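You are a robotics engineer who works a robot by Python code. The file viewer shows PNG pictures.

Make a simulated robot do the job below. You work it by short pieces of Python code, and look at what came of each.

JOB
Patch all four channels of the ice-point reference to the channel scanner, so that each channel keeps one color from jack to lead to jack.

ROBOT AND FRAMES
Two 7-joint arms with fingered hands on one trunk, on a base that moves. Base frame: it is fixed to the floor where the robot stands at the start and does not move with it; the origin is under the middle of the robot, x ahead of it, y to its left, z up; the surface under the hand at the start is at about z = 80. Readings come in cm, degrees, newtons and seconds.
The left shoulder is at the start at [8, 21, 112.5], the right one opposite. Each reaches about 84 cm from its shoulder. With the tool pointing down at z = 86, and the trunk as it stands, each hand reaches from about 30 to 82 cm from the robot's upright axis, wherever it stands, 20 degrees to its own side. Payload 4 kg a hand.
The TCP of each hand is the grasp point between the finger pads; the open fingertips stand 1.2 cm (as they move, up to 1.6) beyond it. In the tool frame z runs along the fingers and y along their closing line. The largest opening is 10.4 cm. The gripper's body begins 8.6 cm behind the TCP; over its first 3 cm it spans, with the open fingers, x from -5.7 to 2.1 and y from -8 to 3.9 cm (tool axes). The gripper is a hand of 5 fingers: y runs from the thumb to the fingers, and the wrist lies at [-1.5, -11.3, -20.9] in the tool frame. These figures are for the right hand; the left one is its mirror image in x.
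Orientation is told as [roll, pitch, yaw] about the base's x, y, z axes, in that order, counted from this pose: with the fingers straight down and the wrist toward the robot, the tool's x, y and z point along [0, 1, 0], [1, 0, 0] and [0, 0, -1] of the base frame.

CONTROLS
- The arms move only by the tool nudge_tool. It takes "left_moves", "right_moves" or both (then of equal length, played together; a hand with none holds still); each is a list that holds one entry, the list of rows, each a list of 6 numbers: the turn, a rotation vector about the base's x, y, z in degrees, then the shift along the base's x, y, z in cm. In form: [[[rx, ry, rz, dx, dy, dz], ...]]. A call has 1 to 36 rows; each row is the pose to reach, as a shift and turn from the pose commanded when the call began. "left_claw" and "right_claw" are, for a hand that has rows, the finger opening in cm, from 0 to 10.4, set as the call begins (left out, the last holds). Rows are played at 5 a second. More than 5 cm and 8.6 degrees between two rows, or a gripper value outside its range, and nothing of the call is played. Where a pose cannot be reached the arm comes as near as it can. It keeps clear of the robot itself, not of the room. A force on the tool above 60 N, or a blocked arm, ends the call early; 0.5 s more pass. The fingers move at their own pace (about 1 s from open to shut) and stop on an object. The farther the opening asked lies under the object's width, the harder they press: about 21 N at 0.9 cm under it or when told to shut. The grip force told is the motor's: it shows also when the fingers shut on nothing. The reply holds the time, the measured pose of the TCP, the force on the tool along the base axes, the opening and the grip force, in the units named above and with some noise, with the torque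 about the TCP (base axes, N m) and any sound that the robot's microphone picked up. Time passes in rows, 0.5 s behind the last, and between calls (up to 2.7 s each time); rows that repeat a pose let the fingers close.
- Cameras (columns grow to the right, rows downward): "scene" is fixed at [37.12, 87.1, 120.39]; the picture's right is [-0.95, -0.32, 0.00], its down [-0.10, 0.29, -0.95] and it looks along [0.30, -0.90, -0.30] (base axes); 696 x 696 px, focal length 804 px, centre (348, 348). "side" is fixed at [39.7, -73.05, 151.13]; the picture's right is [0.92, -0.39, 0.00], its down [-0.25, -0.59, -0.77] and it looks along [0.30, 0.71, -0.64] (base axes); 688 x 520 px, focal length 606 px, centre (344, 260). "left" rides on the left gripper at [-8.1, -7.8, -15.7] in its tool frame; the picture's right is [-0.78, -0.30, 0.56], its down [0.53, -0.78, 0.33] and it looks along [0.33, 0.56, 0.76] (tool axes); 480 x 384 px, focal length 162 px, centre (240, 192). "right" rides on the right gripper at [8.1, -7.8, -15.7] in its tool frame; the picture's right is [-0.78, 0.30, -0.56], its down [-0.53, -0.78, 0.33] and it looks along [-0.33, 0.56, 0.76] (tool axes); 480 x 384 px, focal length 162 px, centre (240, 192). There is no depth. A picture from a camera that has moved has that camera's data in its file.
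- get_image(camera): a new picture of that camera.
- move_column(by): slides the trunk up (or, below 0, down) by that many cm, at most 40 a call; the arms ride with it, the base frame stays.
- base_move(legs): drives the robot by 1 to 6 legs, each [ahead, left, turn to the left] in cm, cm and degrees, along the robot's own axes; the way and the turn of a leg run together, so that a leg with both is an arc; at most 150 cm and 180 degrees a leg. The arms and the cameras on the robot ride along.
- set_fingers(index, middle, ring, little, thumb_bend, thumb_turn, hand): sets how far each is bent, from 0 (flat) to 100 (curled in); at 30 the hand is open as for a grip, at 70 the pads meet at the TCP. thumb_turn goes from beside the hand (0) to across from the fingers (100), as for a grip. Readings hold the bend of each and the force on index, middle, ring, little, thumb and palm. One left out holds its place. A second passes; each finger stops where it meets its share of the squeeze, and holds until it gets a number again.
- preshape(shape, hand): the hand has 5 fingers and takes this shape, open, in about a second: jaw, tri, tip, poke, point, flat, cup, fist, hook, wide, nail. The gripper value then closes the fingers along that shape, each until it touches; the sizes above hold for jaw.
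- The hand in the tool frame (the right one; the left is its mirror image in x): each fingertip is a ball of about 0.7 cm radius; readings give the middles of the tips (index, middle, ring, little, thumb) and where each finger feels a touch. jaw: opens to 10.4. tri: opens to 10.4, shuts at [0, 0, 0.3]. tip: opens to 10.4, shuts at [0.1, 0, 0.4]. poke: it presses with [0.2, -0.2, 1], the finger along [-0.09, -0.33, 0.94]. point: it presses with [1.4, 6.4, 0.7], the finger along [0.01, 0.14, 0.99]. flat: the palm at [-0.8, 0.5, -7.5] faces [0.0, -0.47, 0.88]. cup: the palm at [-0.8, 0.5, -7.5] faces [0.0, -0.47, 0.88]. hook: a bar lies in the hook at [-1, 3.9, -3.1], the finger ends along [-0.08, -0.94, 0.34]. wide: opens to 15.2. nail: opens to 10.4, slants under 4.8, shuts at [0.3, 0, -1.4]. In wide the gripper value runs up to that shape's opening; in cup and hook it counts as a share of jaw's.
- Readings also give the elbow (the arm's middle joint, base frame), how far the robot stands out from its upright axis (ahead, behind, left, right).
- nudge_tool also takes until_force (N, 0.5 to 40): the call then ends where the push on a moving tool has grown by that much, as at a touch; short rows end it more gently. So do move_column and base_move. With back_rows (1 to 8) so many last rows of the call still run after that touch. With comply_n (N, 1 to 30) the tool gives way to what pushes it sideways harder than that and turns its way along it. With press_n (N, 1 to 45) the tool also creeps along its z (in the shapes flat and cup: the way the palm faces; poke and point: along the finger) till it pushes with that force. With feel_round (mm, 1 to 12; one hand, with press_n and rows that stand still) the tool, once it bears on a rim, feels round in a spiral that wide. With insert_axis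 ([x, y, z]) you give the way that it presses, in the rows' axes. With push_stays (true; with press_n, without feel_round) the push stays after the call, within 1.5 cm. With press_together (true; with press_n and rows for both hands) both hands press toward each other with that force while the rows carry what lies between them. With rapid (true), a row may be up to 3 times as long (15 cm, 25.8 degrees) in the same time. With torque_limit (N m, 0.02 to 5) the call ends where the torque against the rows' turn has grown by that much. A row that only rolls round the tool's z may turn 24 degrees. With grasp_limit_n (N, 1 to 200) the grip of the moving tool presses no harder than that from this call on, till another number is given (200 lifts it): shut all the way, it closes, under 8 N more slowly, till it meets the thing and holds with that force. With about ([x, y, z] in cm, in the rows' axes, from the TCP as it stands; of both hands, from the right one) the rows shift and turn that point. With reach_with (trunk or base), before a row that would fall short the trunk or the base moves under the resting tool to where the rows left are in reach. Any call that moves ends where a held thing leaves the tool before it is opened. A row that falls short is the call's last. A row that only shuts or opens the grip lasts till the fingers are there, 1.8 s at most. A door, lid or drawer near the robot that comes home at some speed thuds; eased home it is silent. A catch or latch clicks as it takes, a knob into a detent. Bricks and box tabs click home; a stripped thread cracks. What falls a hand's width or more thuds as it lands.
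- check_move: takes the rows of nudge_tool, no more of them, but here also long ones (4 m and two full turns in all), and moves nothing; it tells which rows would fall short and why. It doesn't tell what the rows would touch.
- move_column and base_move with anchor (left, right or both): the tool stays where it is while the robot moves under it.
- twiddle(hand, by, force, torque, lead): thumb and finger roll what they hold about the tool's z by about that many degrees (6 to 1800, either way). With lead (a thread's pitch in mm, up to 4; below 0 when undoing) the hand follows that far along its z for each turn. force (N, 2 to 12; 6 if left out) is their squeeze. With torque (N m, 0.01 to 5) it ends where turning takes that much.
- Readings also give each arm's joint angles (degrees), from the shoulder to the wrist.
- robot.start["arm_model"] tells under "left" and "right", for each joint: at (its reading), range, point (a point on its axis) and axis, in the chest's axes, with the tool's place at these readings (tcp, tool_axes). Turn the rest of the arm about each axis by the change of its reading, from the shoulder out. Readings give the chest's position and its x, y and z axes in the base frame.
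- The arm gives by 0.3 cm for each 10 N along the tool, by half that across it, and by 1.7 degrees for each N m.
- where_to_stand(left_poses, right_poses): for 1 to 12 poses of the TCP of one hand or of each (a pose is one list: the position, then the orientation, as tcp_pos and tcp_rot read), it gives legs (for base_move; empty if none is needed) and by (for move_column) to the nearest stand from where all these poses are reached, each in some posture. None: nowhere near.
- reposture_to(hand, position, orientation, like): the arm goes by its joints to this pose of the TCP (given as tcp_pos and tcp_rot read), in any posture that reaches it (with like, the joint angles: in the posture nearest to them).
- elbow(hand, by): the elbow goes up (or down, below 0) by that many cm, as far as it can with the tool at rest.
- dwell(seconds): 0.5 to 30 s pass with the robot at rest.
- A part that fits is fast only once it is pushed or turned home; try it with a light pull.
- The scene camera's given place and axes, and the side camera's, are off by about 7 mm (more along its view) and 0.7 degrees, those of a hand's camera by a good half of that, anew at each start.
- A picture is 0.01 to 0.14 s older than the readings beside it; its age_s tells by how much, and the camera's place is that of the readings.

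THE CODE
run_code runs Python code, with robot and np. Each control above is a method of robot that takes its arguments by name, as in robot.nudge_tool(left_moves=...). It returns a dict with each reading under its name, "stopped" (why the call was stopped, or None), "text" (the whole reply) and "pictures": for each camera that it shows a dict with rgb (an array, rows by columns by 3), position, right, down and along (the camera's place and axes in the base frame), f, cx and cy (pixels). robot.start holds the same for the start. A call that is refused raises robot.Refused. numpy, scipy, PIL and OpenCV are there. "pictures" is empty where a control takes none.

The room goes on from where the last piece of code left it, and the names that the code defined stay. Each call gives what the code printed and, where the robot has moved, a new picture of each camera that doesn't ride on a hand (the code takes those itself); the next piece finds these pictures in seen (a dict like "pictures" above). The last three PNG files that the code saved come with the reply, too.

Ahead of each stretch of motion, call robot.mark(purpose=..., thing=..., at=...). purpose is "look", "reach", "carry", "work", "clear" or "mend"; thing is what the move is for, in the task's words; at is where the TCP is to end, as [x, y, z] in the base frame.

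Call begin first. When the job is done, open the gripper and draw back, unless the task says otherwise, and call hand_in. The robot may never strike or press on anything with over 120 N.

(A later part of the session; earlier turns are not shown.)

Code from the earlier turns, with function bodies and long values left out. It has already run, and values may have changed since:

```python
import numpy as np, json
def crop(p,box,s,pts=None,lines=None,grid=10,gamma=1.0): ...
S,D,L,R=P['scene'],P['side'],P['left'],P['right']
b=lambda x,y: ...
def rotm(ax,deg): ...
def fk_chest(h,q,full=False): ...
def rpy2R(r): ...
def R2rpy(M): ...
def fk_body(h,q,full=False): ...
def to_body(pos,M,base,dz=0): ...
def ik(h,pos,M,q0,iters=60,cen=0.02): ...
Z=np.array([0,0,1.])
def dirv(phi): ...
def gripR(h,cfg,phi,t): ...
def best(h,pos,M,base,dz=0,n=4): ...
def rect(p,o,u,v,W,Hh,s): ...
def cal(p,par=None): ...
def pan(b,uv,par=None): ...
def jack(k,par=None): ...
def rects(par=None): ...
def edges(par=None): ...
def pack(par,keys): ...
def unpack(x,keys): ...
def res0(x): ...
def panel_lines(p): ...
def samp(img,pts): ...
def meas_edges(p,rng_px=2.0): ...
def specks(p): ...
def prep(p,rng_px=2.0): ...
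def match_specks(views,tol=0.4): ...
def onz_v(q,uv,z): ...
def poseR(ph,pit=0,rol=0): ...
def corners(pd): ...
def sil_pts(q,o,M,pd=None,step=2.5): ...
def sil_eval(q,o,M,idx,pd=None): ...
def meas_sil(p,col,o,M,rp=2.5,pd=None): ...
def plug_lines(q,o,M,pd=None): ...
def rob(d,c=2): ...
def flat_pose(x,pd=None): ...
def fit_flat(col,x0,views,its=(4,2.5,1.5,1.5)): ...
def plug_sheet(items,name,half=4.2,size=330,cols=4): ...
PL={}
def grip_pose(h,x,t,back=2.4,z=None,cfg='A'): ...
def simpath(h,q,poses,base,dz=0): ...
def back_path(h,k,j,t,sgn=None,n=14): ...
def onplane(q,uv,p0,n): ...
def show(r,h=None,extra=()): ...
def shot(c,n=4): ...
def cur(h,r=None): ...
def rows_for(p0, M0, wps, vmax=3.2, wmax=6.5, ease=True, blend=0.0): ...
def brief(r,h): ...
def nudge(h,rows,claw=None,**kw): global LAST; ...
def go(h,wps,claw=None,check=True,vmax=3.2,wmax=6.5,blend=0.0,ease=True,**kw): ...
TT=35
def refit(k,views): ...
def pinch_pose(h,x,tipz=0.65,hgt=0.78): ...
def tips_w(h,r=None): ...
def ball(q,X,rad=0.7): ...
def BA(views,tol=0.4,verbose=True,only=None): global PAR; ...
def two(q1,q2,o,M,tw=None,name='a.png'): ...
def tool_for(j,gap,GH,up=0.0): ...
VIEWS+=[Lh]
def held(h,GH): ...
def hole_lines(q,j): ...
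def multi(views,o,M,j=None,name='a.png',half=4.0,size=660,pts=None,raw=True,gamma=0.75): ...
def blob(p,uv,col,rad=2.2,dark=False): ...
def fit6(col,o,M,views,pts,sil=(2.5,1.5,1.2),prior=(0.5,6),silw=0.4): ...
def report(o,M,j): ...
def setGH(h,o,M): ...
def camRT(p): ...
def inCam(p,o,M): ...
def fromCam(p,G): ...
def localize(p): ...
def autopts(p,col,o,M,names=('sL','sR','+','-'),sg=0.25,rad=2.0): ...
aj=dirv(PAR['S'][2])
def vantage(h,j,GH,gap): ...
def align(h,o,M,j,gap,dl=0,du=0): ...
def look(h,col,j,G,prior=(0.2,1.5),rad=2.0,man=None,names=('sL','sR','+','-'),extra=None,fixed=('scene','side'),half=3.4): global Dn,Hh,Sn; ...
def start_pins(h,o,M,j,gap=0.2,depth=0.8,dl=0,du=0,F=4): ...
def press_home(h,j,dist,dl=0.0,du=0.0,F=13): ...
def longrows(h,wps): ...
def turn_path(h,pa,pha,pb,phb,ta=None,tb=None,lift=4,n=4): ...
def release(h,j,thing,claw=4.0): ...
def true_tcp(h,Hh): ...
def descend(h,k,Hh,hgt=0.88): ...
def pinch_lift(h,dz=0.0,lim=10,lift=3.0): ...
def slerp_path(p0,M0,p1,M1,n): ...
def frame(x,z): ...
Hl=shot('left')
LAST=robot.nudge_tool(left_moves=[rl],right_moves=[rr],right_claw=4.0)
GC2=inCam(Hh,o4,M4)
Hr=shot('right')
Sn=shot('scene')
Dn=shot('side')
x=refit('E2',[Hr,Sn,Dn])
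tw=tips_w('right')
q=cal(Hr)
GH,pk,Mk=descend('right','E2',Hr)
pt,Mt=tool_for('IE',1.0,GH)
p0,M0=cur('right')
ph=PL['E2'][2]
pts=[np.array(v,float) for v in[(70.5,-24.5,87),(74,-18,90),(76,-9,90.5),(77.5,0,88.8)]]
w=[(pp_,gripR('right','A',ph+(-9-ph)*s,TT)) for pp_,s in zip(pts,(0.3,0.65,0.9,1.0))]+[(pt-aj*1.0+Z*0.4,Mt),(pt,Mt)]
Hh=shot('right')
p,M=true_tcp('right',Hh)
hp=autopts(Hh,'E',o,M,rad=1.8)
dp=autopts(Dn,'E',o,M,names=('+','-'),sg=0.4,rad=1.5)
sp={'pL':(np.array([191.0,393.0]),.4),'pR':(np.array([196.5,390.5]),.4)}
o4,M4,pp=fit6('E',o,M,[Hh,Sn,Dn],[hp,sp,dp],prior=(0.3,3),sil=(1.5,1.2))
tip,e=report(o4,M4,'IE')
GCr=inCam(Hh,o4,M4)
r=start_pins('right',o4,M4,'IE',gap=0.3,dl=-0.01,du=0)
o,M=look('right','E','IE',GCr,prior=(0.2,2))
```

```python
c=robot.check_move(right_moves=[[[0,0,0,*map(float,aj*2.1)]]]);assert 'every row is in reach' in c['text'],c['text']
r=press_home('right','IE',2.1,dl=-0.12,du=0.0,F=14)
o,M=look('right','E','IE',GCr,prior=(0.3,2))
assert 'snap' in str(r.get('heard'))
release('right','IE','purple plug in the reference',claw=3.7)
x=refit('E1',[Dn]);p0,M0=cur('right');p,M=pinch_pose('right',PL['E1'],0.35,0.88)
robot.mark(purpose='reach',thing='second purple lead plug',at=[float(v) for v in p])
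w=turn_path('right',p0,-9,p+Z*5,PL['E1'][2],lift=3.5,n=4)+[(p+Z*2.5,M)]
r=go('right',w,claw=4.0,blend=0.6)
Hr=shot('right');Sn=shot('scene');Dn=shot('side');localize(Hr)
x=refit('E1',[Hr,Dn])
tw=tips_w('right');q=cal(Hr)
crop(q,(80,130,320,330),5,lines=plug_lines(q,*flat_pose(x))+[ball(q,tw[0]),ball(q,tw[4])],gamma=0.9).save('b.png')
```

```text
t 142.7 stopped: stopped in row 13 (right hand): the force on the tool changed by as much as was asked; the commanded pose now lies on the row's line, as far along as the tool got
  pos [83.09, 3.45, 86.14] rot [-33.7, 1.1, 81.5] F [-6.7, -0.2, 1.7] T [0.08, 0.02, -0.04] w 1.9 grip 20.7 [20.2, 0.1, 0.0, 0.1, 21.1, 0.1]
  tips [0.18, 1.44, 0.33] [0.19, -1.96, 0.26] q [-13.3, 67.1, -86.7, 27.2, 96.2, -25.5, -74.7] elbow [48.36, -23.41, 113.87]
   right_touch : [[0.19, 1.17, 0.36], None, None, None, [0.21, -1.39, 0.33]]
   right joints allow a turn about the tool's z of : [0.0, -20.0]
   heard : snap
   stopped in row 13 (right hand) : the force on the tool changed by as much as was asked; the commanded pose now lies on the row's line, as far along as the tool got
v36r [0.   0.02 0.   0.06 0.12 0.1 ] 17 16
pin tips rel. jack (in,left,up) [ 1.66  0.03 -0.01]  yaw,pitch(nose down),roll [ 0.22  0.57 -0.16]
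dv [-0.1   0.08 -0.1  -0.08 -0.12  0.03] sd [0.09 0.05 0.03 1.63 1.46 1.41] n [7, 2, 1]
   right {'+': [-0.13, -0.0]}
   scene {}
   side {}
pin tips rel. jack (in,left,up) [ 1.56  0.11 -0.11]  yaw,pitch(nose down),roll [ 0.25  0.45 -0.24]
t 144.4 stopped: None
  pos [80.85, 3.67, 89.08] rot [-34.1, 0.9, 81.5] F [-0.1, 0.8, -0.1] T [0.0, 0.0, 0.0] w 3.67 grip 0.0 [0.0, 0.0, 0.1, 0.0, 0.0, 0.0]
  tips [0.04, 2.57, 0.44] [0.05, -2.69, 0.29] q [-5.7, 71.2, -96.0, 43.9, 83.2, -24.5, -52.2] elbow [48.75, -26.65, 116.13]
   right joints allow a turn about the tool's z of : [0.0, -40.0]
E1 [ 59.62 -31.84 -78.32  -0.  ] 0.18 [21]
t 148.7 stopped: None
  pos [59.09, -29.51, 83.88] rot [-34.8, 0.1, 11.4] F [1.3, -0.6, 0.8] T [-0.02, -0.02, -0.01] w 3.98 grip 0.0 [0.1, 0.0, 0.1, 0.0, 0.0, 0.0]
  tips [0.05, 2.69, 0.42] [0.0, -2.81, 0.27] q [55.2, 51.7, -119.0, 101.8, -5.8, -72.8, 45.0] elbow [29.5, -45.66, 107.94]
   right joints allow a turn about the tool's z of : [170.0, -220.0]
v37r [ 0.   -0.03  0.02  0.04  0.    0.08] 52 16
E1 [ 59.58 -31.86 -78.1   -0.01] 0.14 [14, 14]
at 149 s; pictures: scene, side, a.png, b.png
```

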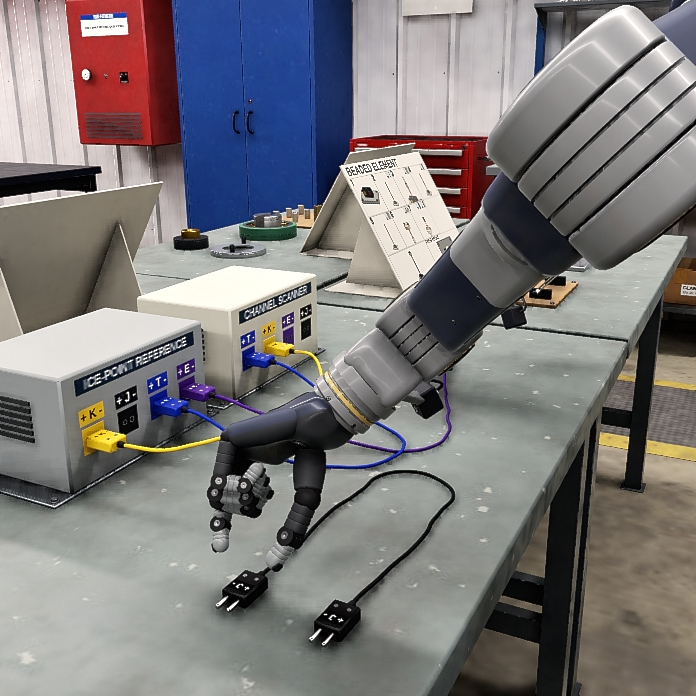

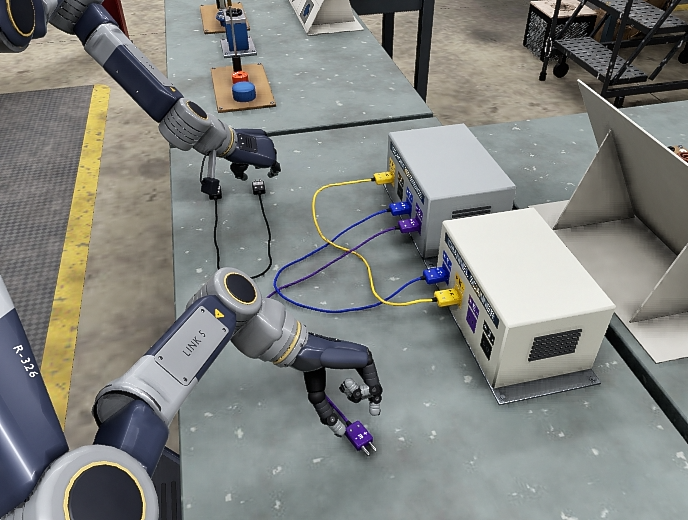

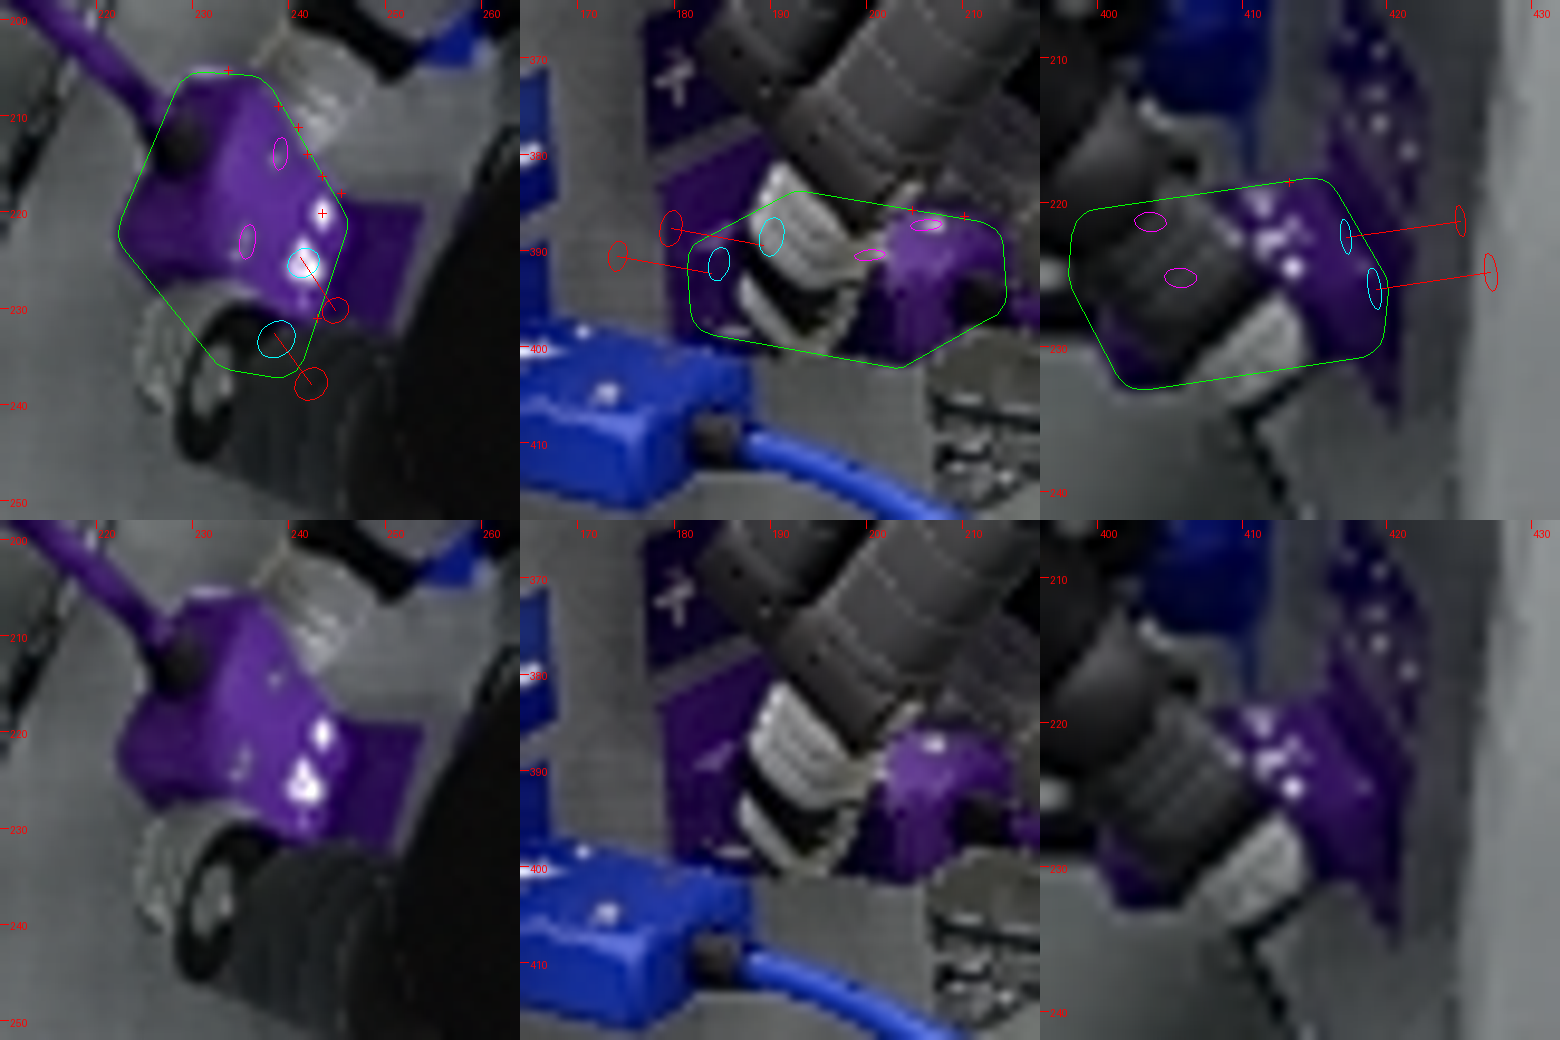

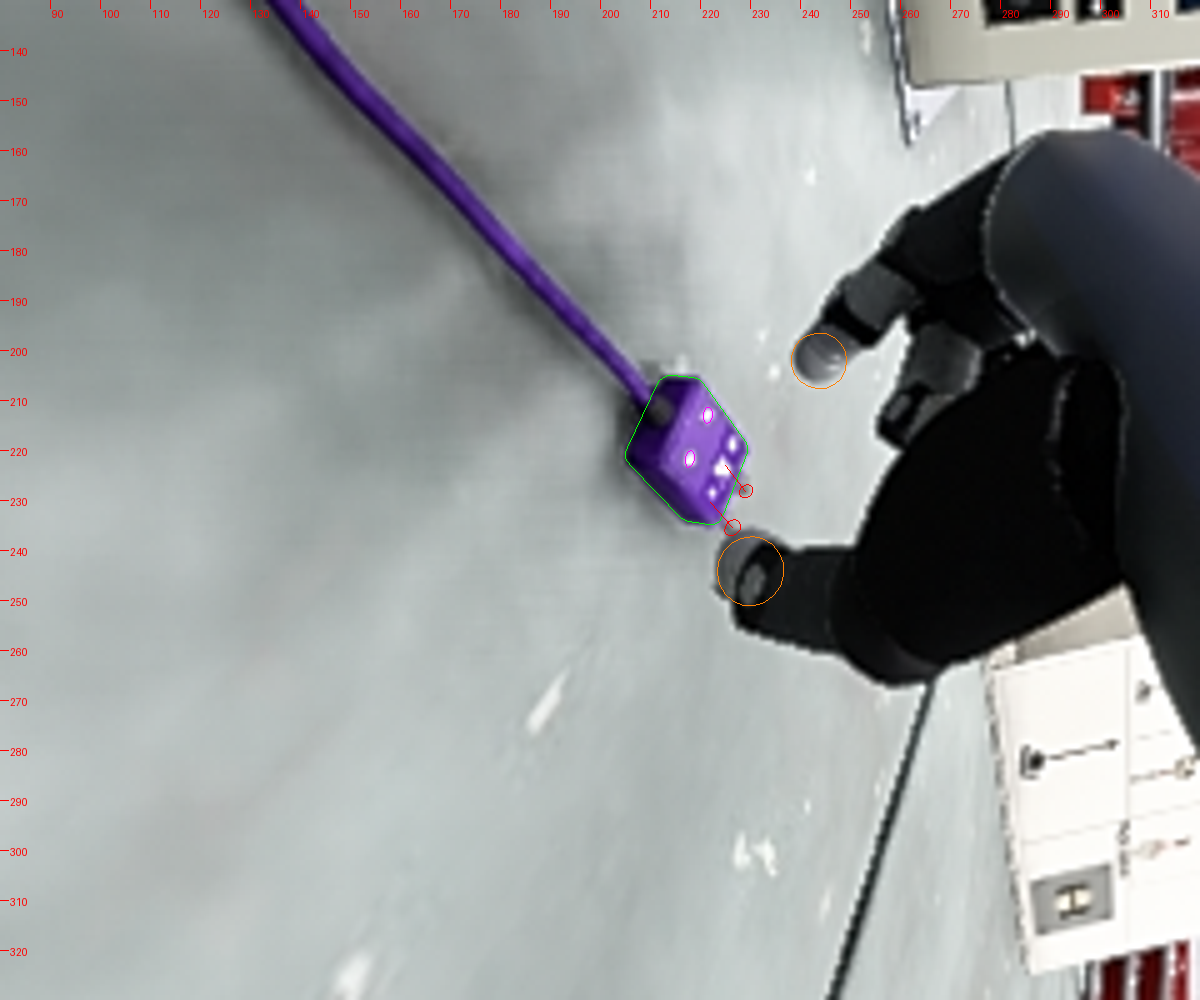

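```python
GH,pk,Mk=descend('right','E1',Hr,hgt=0.85)
p,M=true_tcp('right',Hr)
GH=(GH[0]+np.array([0.14,-0.2,0.18]),GH[1])
pt,Mt=tool_for('SE',1.0,GH)
robot.mark(purpose='carry',thing='purple lead plug to the scanner purple jack',at=[float(v) for v in tool_for('SE',-1.5,GH)[0]])
pinch_lift('right',dz=0.05 if LAST['stopped'] else 0,lift=2.5)
p0,M0=cur('right');ph=PL['E1'][2]
w=[(np.array([64,-26.5,86.5]),gripR('right','A',ph+(-9-ph)*0.55,TT)),(pt-aj*4+Z*0.8,Mt),(pt,Mt)]
r=go('right',w,vmax=1.8,wmax=5.5,blend=0.7)
o,M=look('right','E','SE',GCr,prior=(0.3,3),rad=2.3)
```

```text
t 150.7 stopped: stopped in row 4 (right hand): the force on the tool changed by as much as was asked; the commanded pose now lies on the row's line, as far along as the tool got
  pos [59.22, -29.47, 81.1] rot [-35.3, 0.0, 12.0] F [0.0, -0.7, 1.8] T [-0.02, 0.01, 0.0] w 4.2 grip 0.1 [0.2, 0.0, 0.0, 0.0, 1.4, 0.1]
  tips [-0.01, 2.74, 0.33] [0.0, -2.81, 0.27] q [55.0, 49.4, -121.2, 97.2, -9.4, -69.8, 47.2] elbow [29.26, -45.12, 106.97]
   right_touch : [None, None, None, None, [0.31, -3.07, 1.24]]
   right joints allow a turn about the tool's z of : [160.0, -220.0]
   stopped in row 4 (right hand) : the force on the tool changed by as much as was asked; the commanded pose now lies on the row's line, as far along as the tool got
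t 153.0 stopped: None
  pos [59.17, -29.51, 83.78] rot [-35.3, 0.1, 12.0] F [-1.2, -1.1, 0.2] T [0.02, -0.01, 0.0] w 2.05 grip 4.9 [4.2, 0.0, 0.0, 0.0, 4.1, 0.1]
  tips [-0.03, 1.7, 0.3] [-0.02, -1.92, 0.28] q [55.5, 51.3, -119.1, 101.6, -6.5, -72.6, 44.3] elbow [29.3, -45.9, 107.79]
   right_touch : [[0.04, 1.23, 0.43], None, None, None, [-0.04, -1.21, 0.34]]
   right joints allow a turn about the tool's z of : [170.0, -220.0]
t 157.3 stopped: None
  pos [76.64, -20.41, 86.09] rot [-34.6, -0.2, 80.6] F [-0.1, 0.7, -0.3] T [0.01, -0.02, 0.02] w 2.08 grip 4.5 [4.5, 0.0, 0.0, 0.0, 4.5, 0.0]
  tips [-0.03, 1.7, 0.3] [-0.1, -1.86, 0.31] q [23.8, 85.4, -135.6, 63.4, 19.4, 14.0, 28.7] elbow [44.79, -40.96, 124.9]
   right_touch : [[-0.01, 1.27, 0.48], None, None, None, [-0.09, -1.31, 0.23]]
   right joints allow a turn about the tool's z of : [240.0, -250.0]
v38r [-0.05 -0.06 -0.09  0.1   0.16  0.07] 54 14
pin tips rel. jack (in,left,up) [-0.96  0.04 -0.05]  yaw,pitch(nose down),roll [-0.72 -0.46  1.08]
dv [ 0.06  0.09  0.11  0.8  -1.69  2.79] sd [0.03 0.02 0.02 1.14 0.81 0.9 ] n [8, 5, 9]
   right {'sL': [0.28, -0.28], 'sR': [-0.03, 0.05], '+': [0.13, 0.03]}
   scene {}
   side {}
pin tips rel. jack (in,left,up) [-0.9   0.29  0.17]  yaw,pitch(nose down),roll [ 2.03 -2.22  1.82]
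at 157 s; pictures: scene, side, a.png
```

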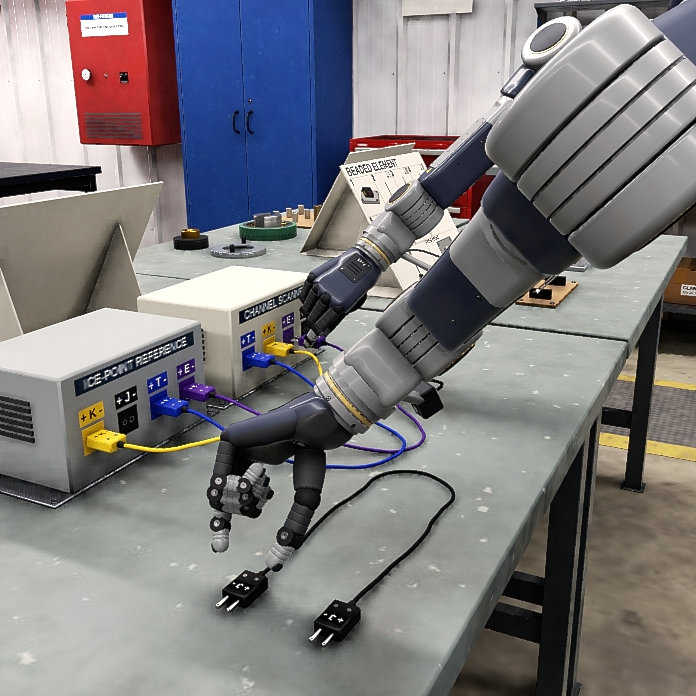

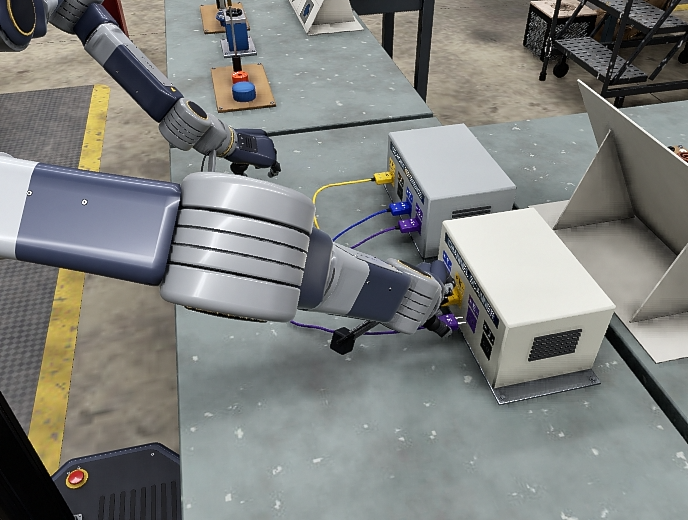

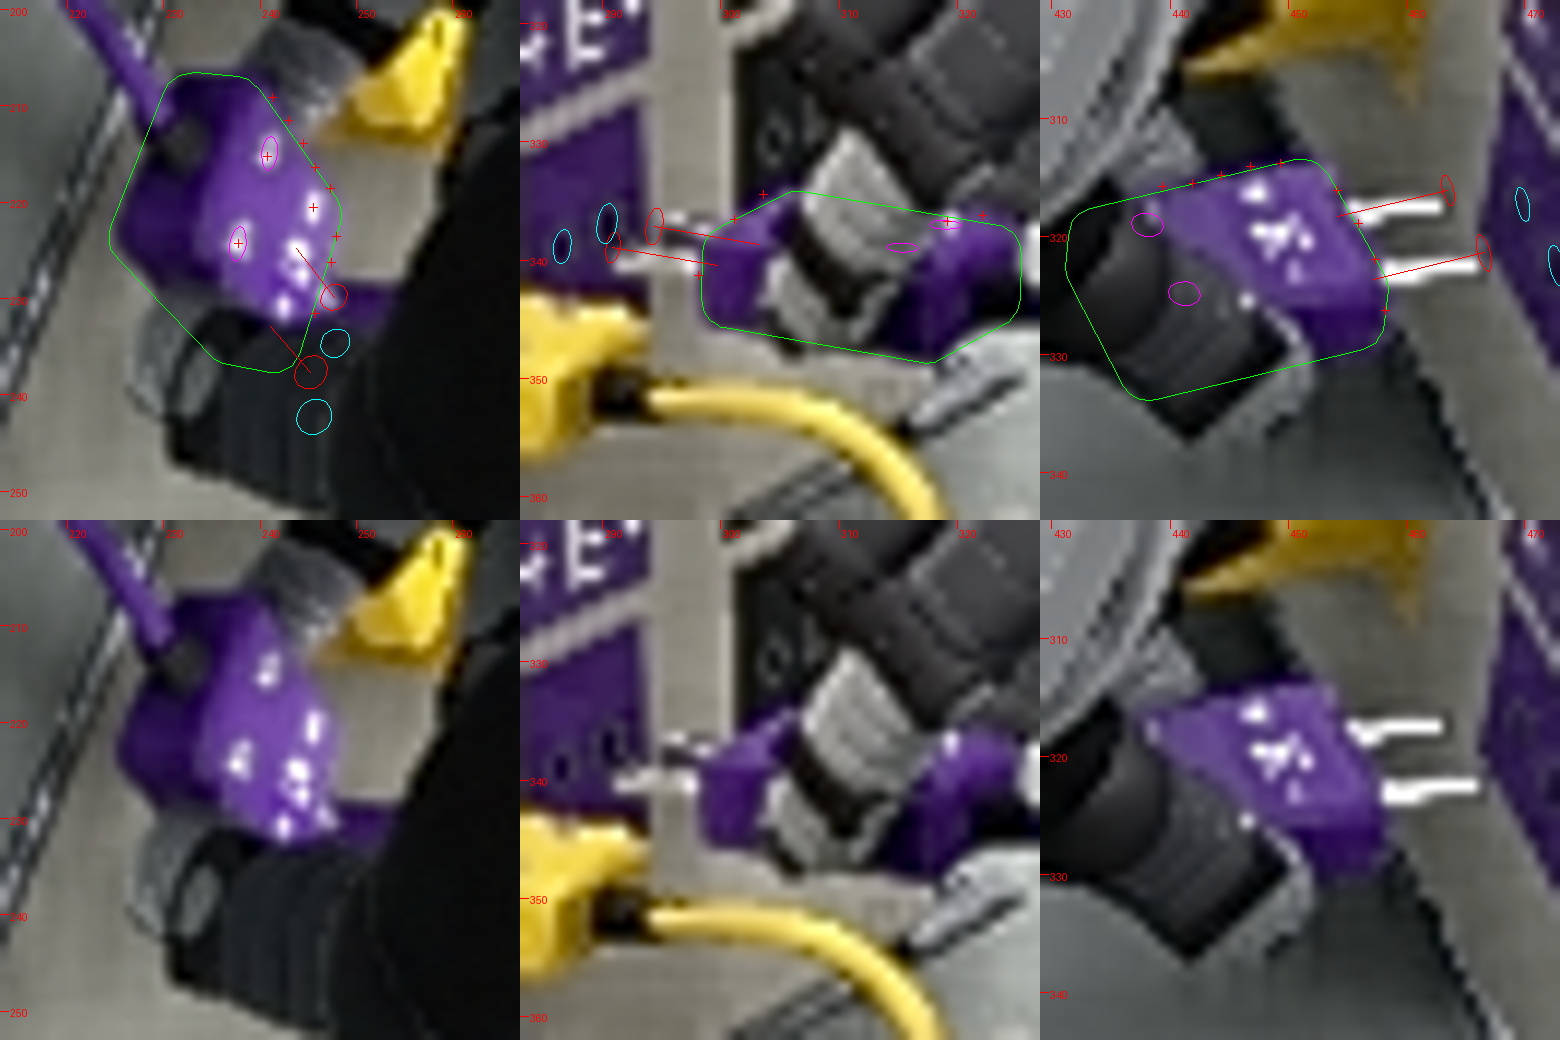

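```python
hp=autopts(Hh,'E',o,M,rad=1.8)
dp=autopts(Dn,'E',o,M,names=('+','-'),sg=0.4,rad=1.5);dp.update({'pL':(np.array([463.1,317.3]),.35),'pR':(np.array([466.2,322.4]),.35)})
sp={'pL':(np.array([291.1,340.2]),.4),'pR':(np.array([295.3,337.9]),.5)}
o4,M4,pp=fit6('E',o,M,[Hh,Sn,Dn],[hp,sp,dp],prior=(0.3,3),sil=(1.5,1.2),silw=0.5);tip,e=report(o4,M4,'SE')
multi([Hh,Sn,Dn],o4,M4,'SE',size=520,half=3.4,pts=pp,name='b.png')
GCr=inCam(Hh,o4,M4)
```

```text
dv [-0.03 -0.    0.02 -1.16  2.   -0.24] sd [0.02 0.02 0.02 0.92 0.52 0.57] n [8, 4, 9]
   right {'sL': [0.49, -0.41], 'sR': [0.37, -0.1], '+': [-0.13, -0.1], '-': [-0.52, 0.4]}
   scene {'pL': [0.0, -0.5], 'pR': [-0.65, -0.11]}
   side {'+': [-0.09, 0.22], '-': [0.19, 0.39], 'pL': [0.18, -0.53], 'pR': [0.12, -0.42]}
pin tips rel. jack (in,left,up) [-0.93  0.27  0.06]  yaw,pitch(nose down),roll [ 1.83 -0.22  0.67]
at 157 s; pictures: b.png
```

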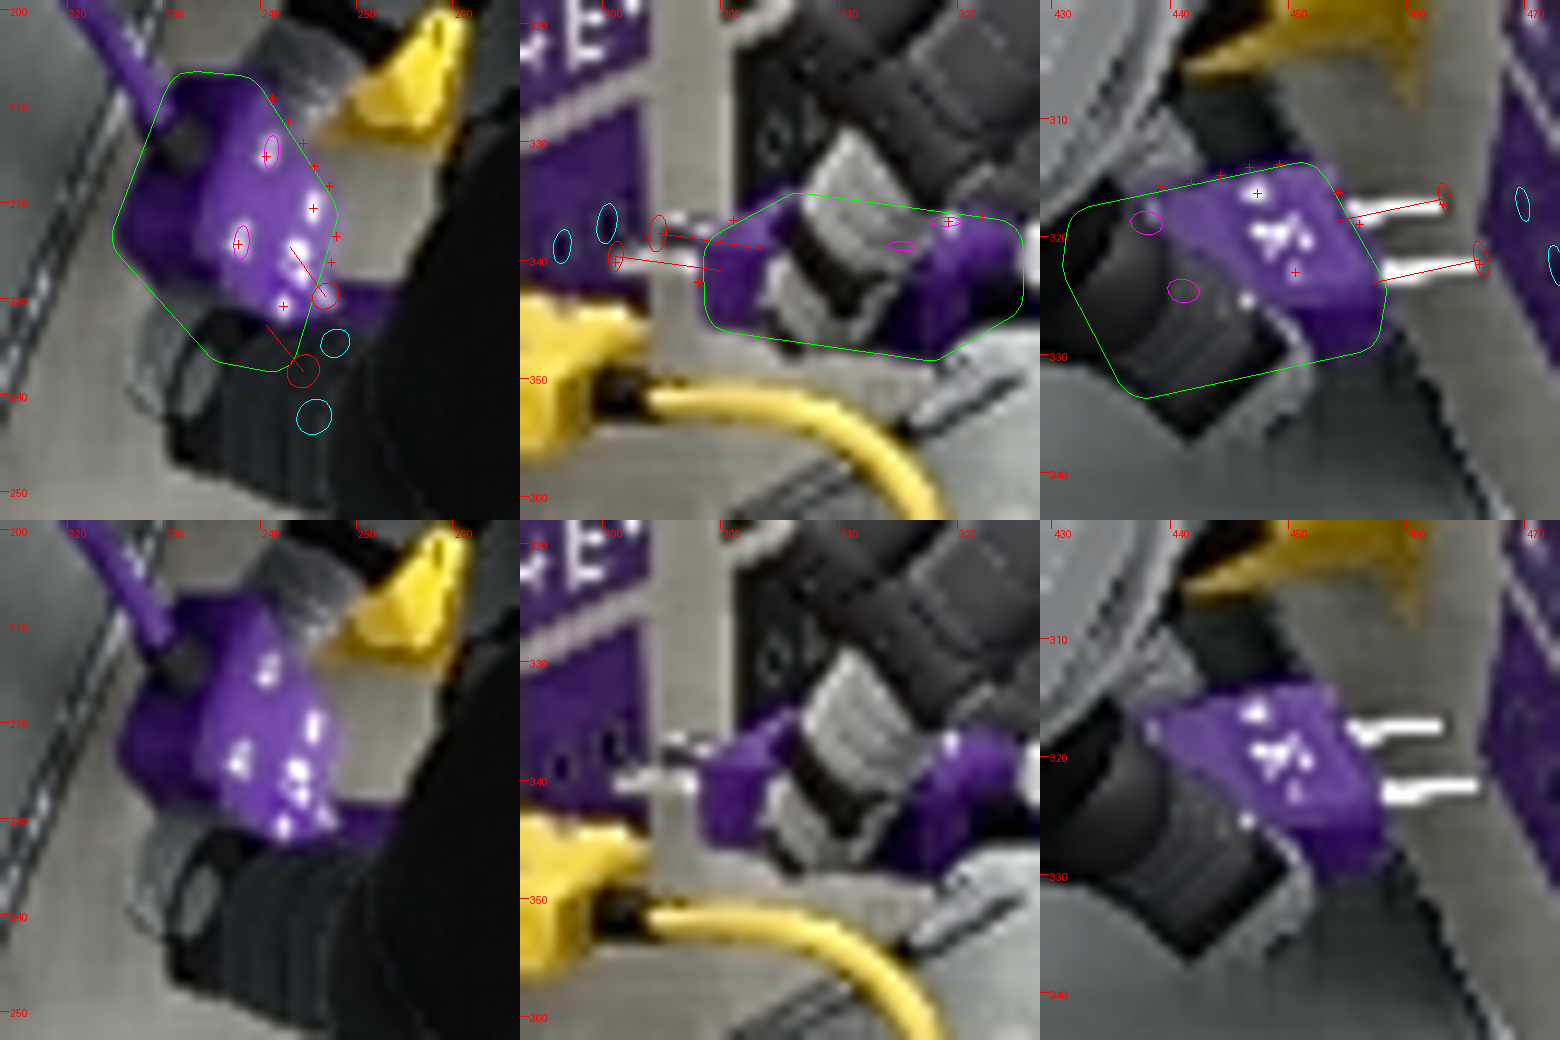

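```python
robot.mark(purpose='work',thing='purple plug into the scanner purple jack',at=[float(v) for v in align('right',o4,M4,'SE',-1.5)[0]])
r=start_pins('right',o4,M4,'SE',gap=0.3,dl=0.0,du=0.02)
o,M=look('right','E','SE',GCr,prior=(0.2,2))
```

```text
t 159.8 stopped: None
  pos [78.14, -20.67, 86.27] rot [-34.7, 0.1, 79.3] F [-3.3, 1.1, -0.2] T [0.0, 0.01, 0.01] w 2.1 grip 9.9 [7.9, 0.0, 0.0, 0.0, 7.7, 0.0]
  tips [-0.03, 1.7, 0.3] [0.01, -1.82, 0.31] q [21.3, 85.4, -136.9, 59.5, 20.1, 15.0, 31.1] elbow [46.09, -39.75, 124.74]
   right_touch : [[0.0, 1.33, 0.36], None, None, None, [0.11, -1.34, 0.24]]
   right joints allow a turn about the tool's z of : [230.0, -250.0]
v39r [ 0.05 -0.03 -0.1  -0.03  0.1   0.05] 58 18
pin tips rel. jack (in,left,up) [0.58 0.17 0.12]  yaw,pitch(nose down),roll [ 0.52 -0.21  0.28]
dv [-0.09  0.03 -0.05 -0.65  0.8  -1.72] sd [0.05 0.03 0.03 0.88 0.81 0.87] n [8, 1, 7]
   right {'sL': [0.05, -0.33], 'sR': [0.13, 0.2], '+': [-0.09, 0.02], '-': [-0.2, 0.16]}
   scene {}
   side {}
pin tips rel. jack (in,left,up) [0.49 0.1  0.01]  yaw,pitch(nose down),roll [-1.2   0.58 -0.37]
at 160 s; pictures: scene, side, a.png
```

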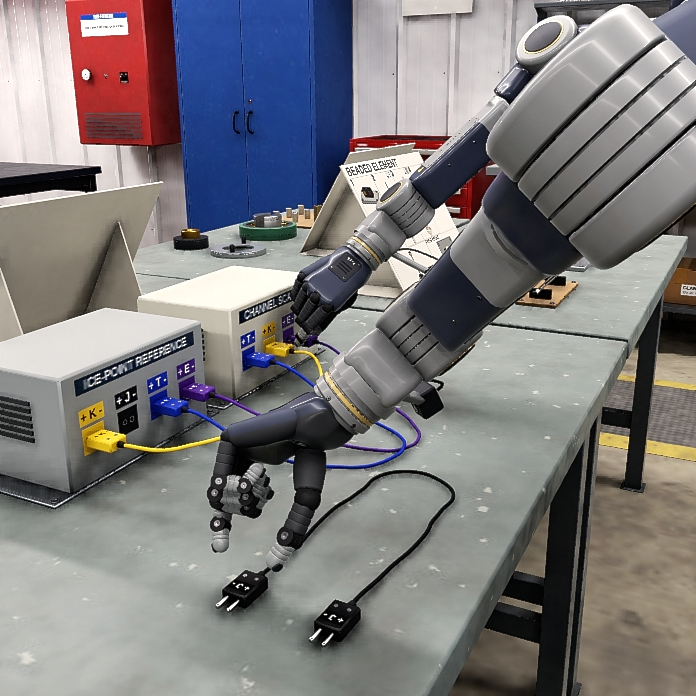

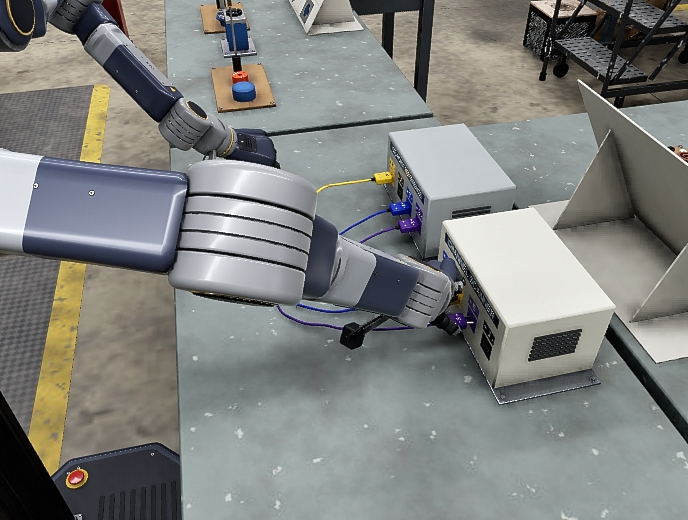

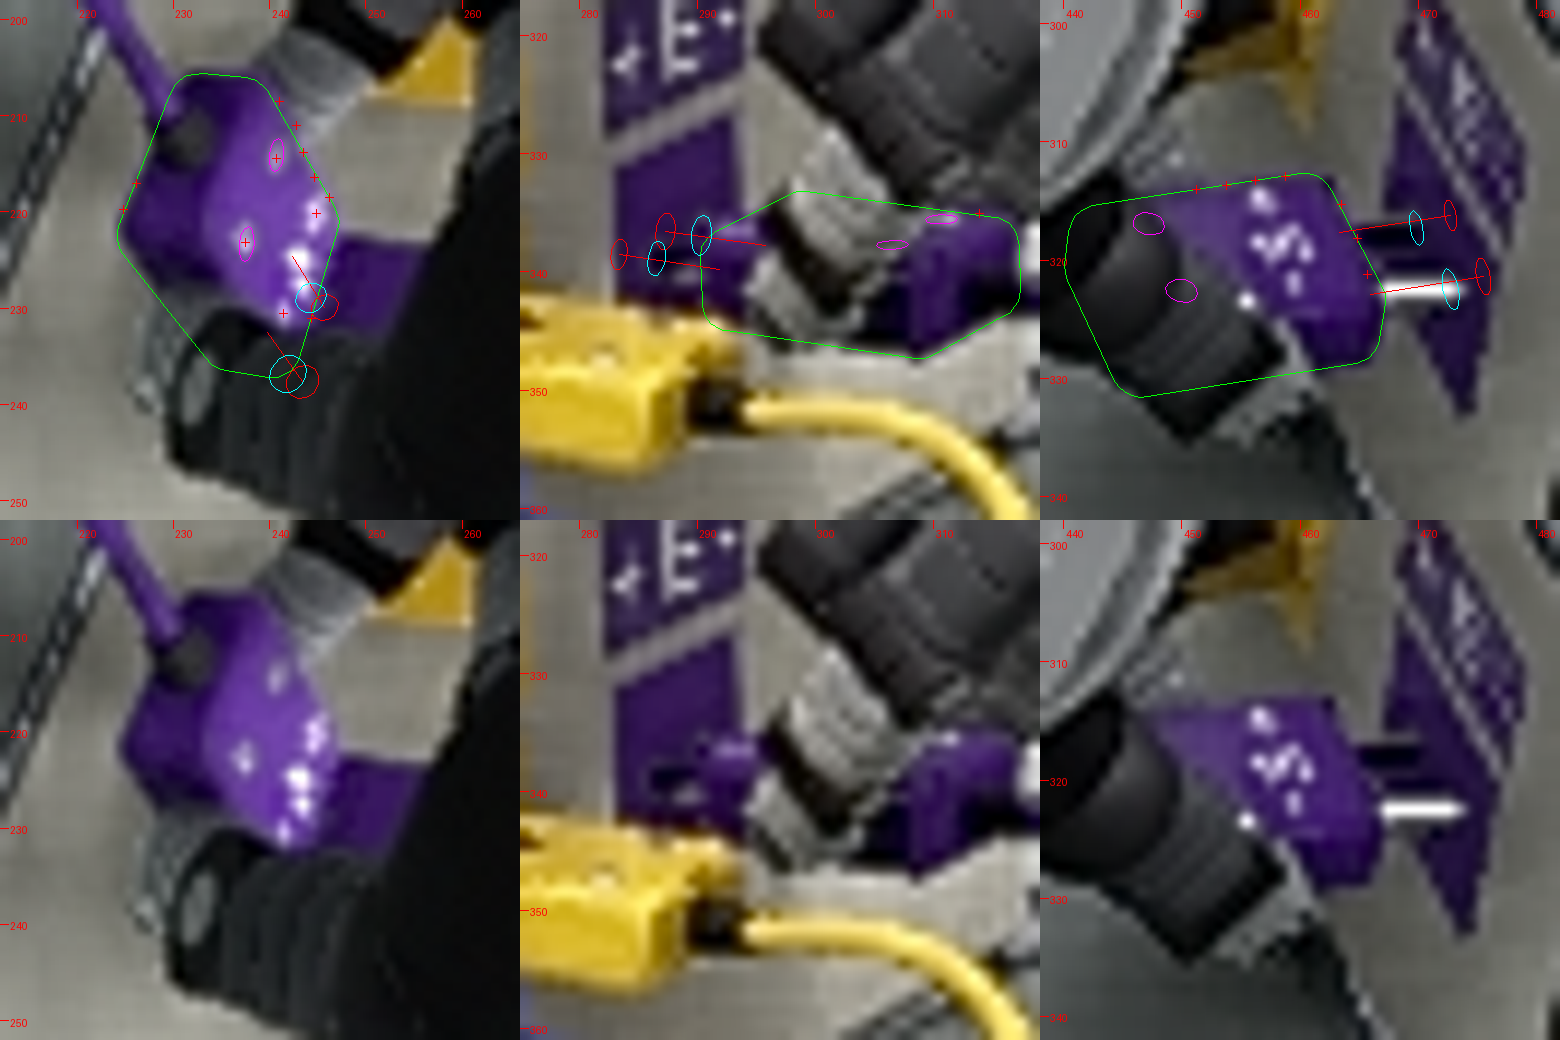

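```python
r=press_home('right','SE',2.05,dl=-0.22,du=-0.08,F=13)
o,M=look('right','E','SE',GCr,prior=(0.3,2))
assert 'snap' in str(r.get('heard'))
release('right','SE','purple plug in the scanner',claw=3.7)
p0,M0=cur('right');pP=np.array([50,-44,101.]);MP=rpy2R([-10,-15,15])
robot.mark(purpose='clear',thing='right hand back from the scanner',at=[float(v) for v in pP])
r=go('right',[(p0-aj*5+Z*5+np.array([0,-2,0]),M0),(pP,MP)],claw=8,blend=0.9)
Hl=shot('left');Sn=shot('scene');Dn=shot('side');localize(Hl)
x=refit('J2',[Hl,Sn,Dn,S]);refit('J1',[Hl,Sn,Dn,S])
tw=tips_w('left');q=cal(Hl)
crop(q,(160,130,400,330),5,lines=plug_lines(q,*flat_pose(x))+plug_lines(q,*flat_pose(PL['J1']))+[ball(q,tw[0]),ball(q,tw[4])],gamma=0.8).save('b.png')
```

```text
t 162.4 stopped: stopped in row 10 (right hand): the force on the tool changed by as much as was asked; the commanded pose now lies on the row's line, as far along as the tool got
  pos [78.86, -20.72, 86.1] rot [-34.1, 0.2, 79.5] F [-4.1, -0.2, 1.1] T [0.06, -0.04, -0.06] w 1.98 grip 20.6 [20.2, 0.1, 0.0, 0.0, 21.8, 0.0]
  tips [0.2, 1.64, 0.42] [0.18, -1.64, 0.24] q [19.7, 85.4, -138.2, 56.5, 20.0, 17.4, 33.0] elbow [46.59, -38.67, 124.86]
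   right_touch : [[0.2, 1.37, 0.43], None, None, None, [0.09, -1.23, 0.33]]
   right joints allow a turn about the tool's z of : [230.0, -250.0]
   stopped in row 10 (right hand) : the force on the tool changed by as much as was asked; the commanded pose now lies on the row's line, as far along as the tool got
v40r [-0.   -0.09  0.03 -0.08  0.07  0.08] 53 16
pin tips rel. jack (in,left,up) [1.31 0.16 0.01]  yaw,pitch(nose down),roll [0.76 0.32 0.32]
dv [-0.14  0.06 -0.11 -0.04 -0.15 -1.21] sd [0.09 0.05 0.04 1.43 1.15 1.47] n [7, 1, 3]
   right {'+': [-0.16, 0.08]}
   scene {}
   side {}
pin tips rel. jack (in,left,up) [ 1.17  0.15 -0.09]  yaw,pitch(nose down),roll [-0.44  0.18  0.28]
Traceback (most recent call last):
  File "code62", line 4, in <module>
    assert 'snap' in str(r.get('heard'))
           ^^^^^^^^^^^^^^^^^^^^^^^^^^^^^
AssertionError
at 162 s; pictures: scene, side, a.png
```

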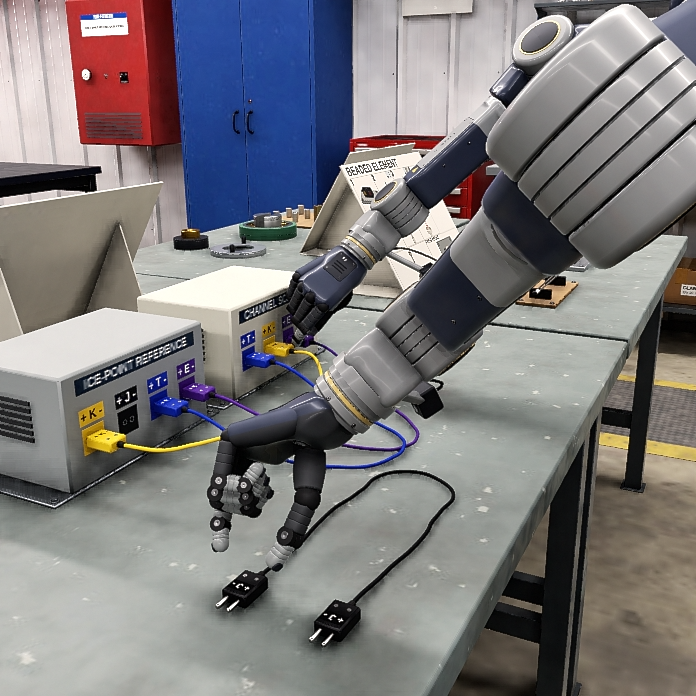

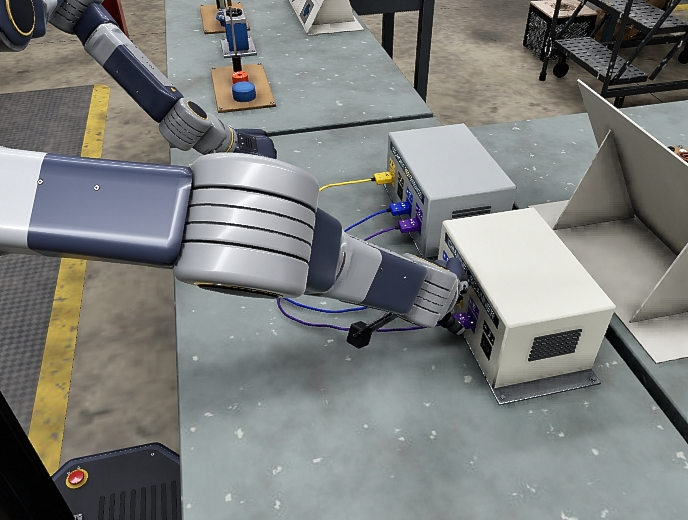

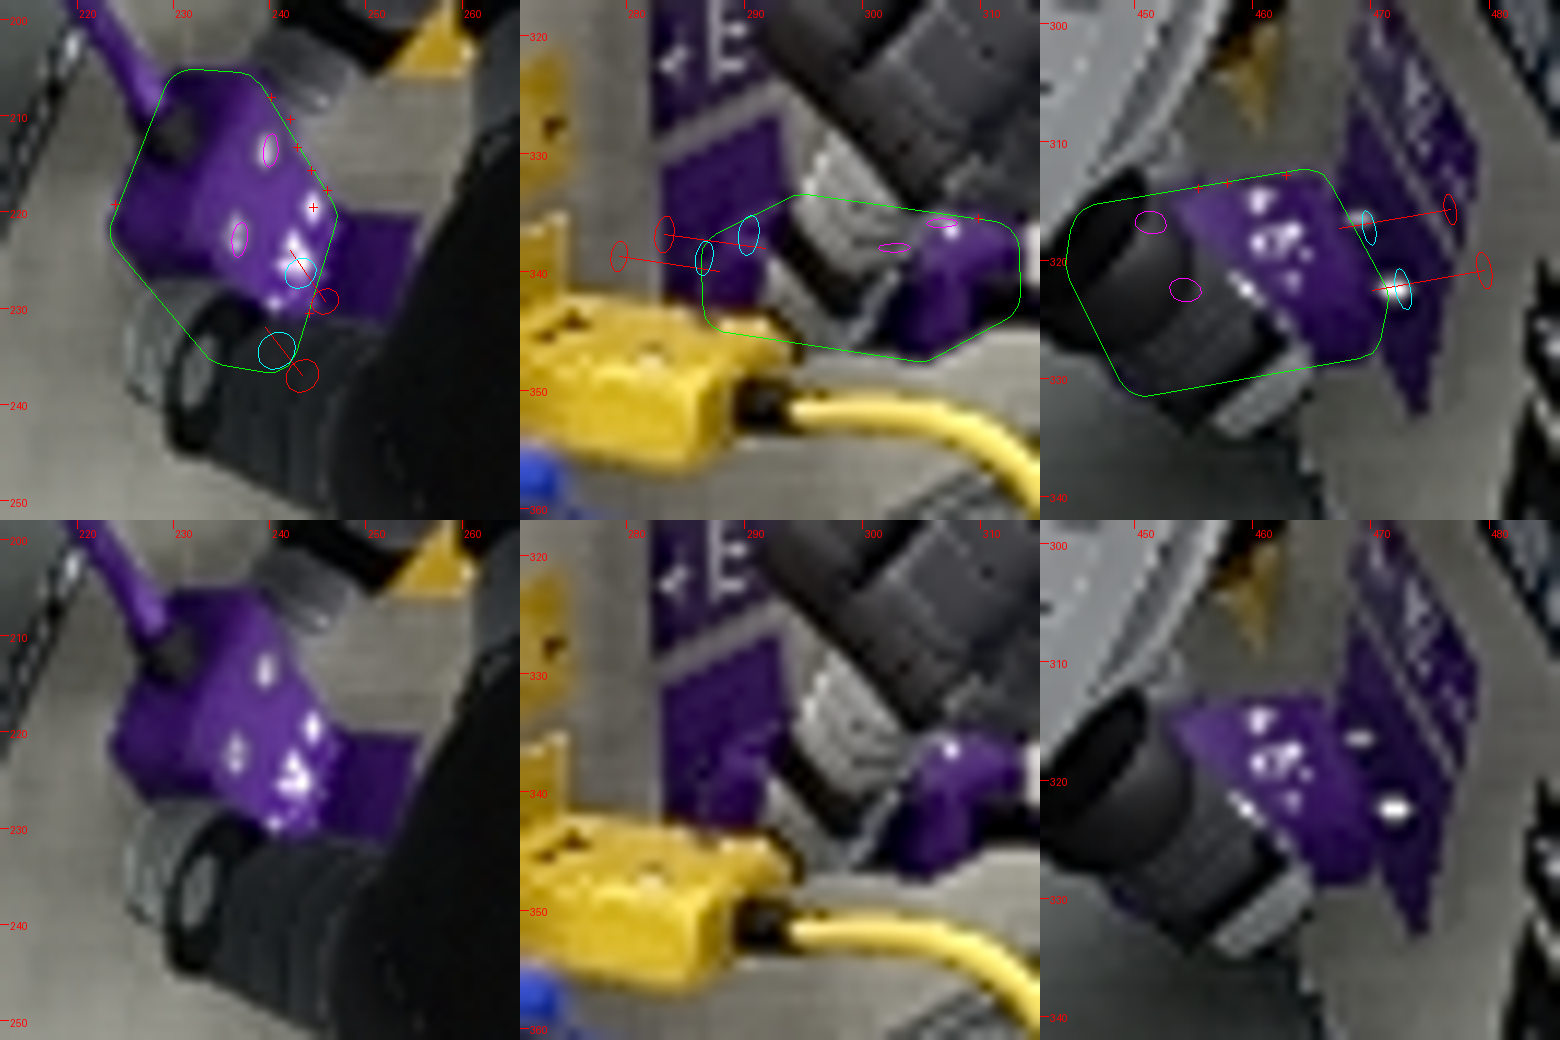

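```python
lj=np.cross(Z,aj)
rows=[[0,0,0,*map(float,aj*d-lj*min(0.2,d*0.8))] for d in np.arange(0.15,1.66,0.15)]
r=nudge('right',rows,until_force=17)
o,M=look('right','E','SE',GCr,prior=(0.3,2))
```

```text
t 165.0 stopped: None
  pos [79.39, -20.87, 86.05] rot [-34.2, 0.3, 79.6] F [-20.0, 0.4, 4.3] T [-0.09, 0.11, 0.08] w 2.0 grip 21.1 [22.0, 0.0, 0.0, 0.0, 24.7, 0.1]
  tips [0.04, 1.44, 0.36] [0.22, -1.8, 0.36] q [19.1, 83.7, -136.4, 53.0, 13.4, 19.1, 38.3] elbow [46.15, -38.96, 124.17]
   right_touch : [[0.01, 1.28, 0.28], None, None, None, [0.3, -1.44, 0.3]]
   right joints allow a turn about the tool's z of : [220.0, -90.0]
   heard : snap
v41r [ 0.05 -0.01  0.11  0.07  0.13  0.03] 58 12
pin tips rel. jack (in,left,up) [ 1.9   0.13 -0.01]  yaw,pitch(nose down),roll [0.82 0.46 0.32]
dv [-0.34 -0.01 -0.06  0.63 -0.88 -0.5 ] sd [0.08 0.05 0.04 1.74 1.23 1.44] n [9, 1, 1]
   right {}
   scene {}
   side {}
pin tips rel. jack (in,left,up) [ 1.56  0.08 -0.02]  yaw,pitch(nose down),roll [ 0.32 -0.41  0.95]
at 165 s; pictures: scene, side, a.png
```

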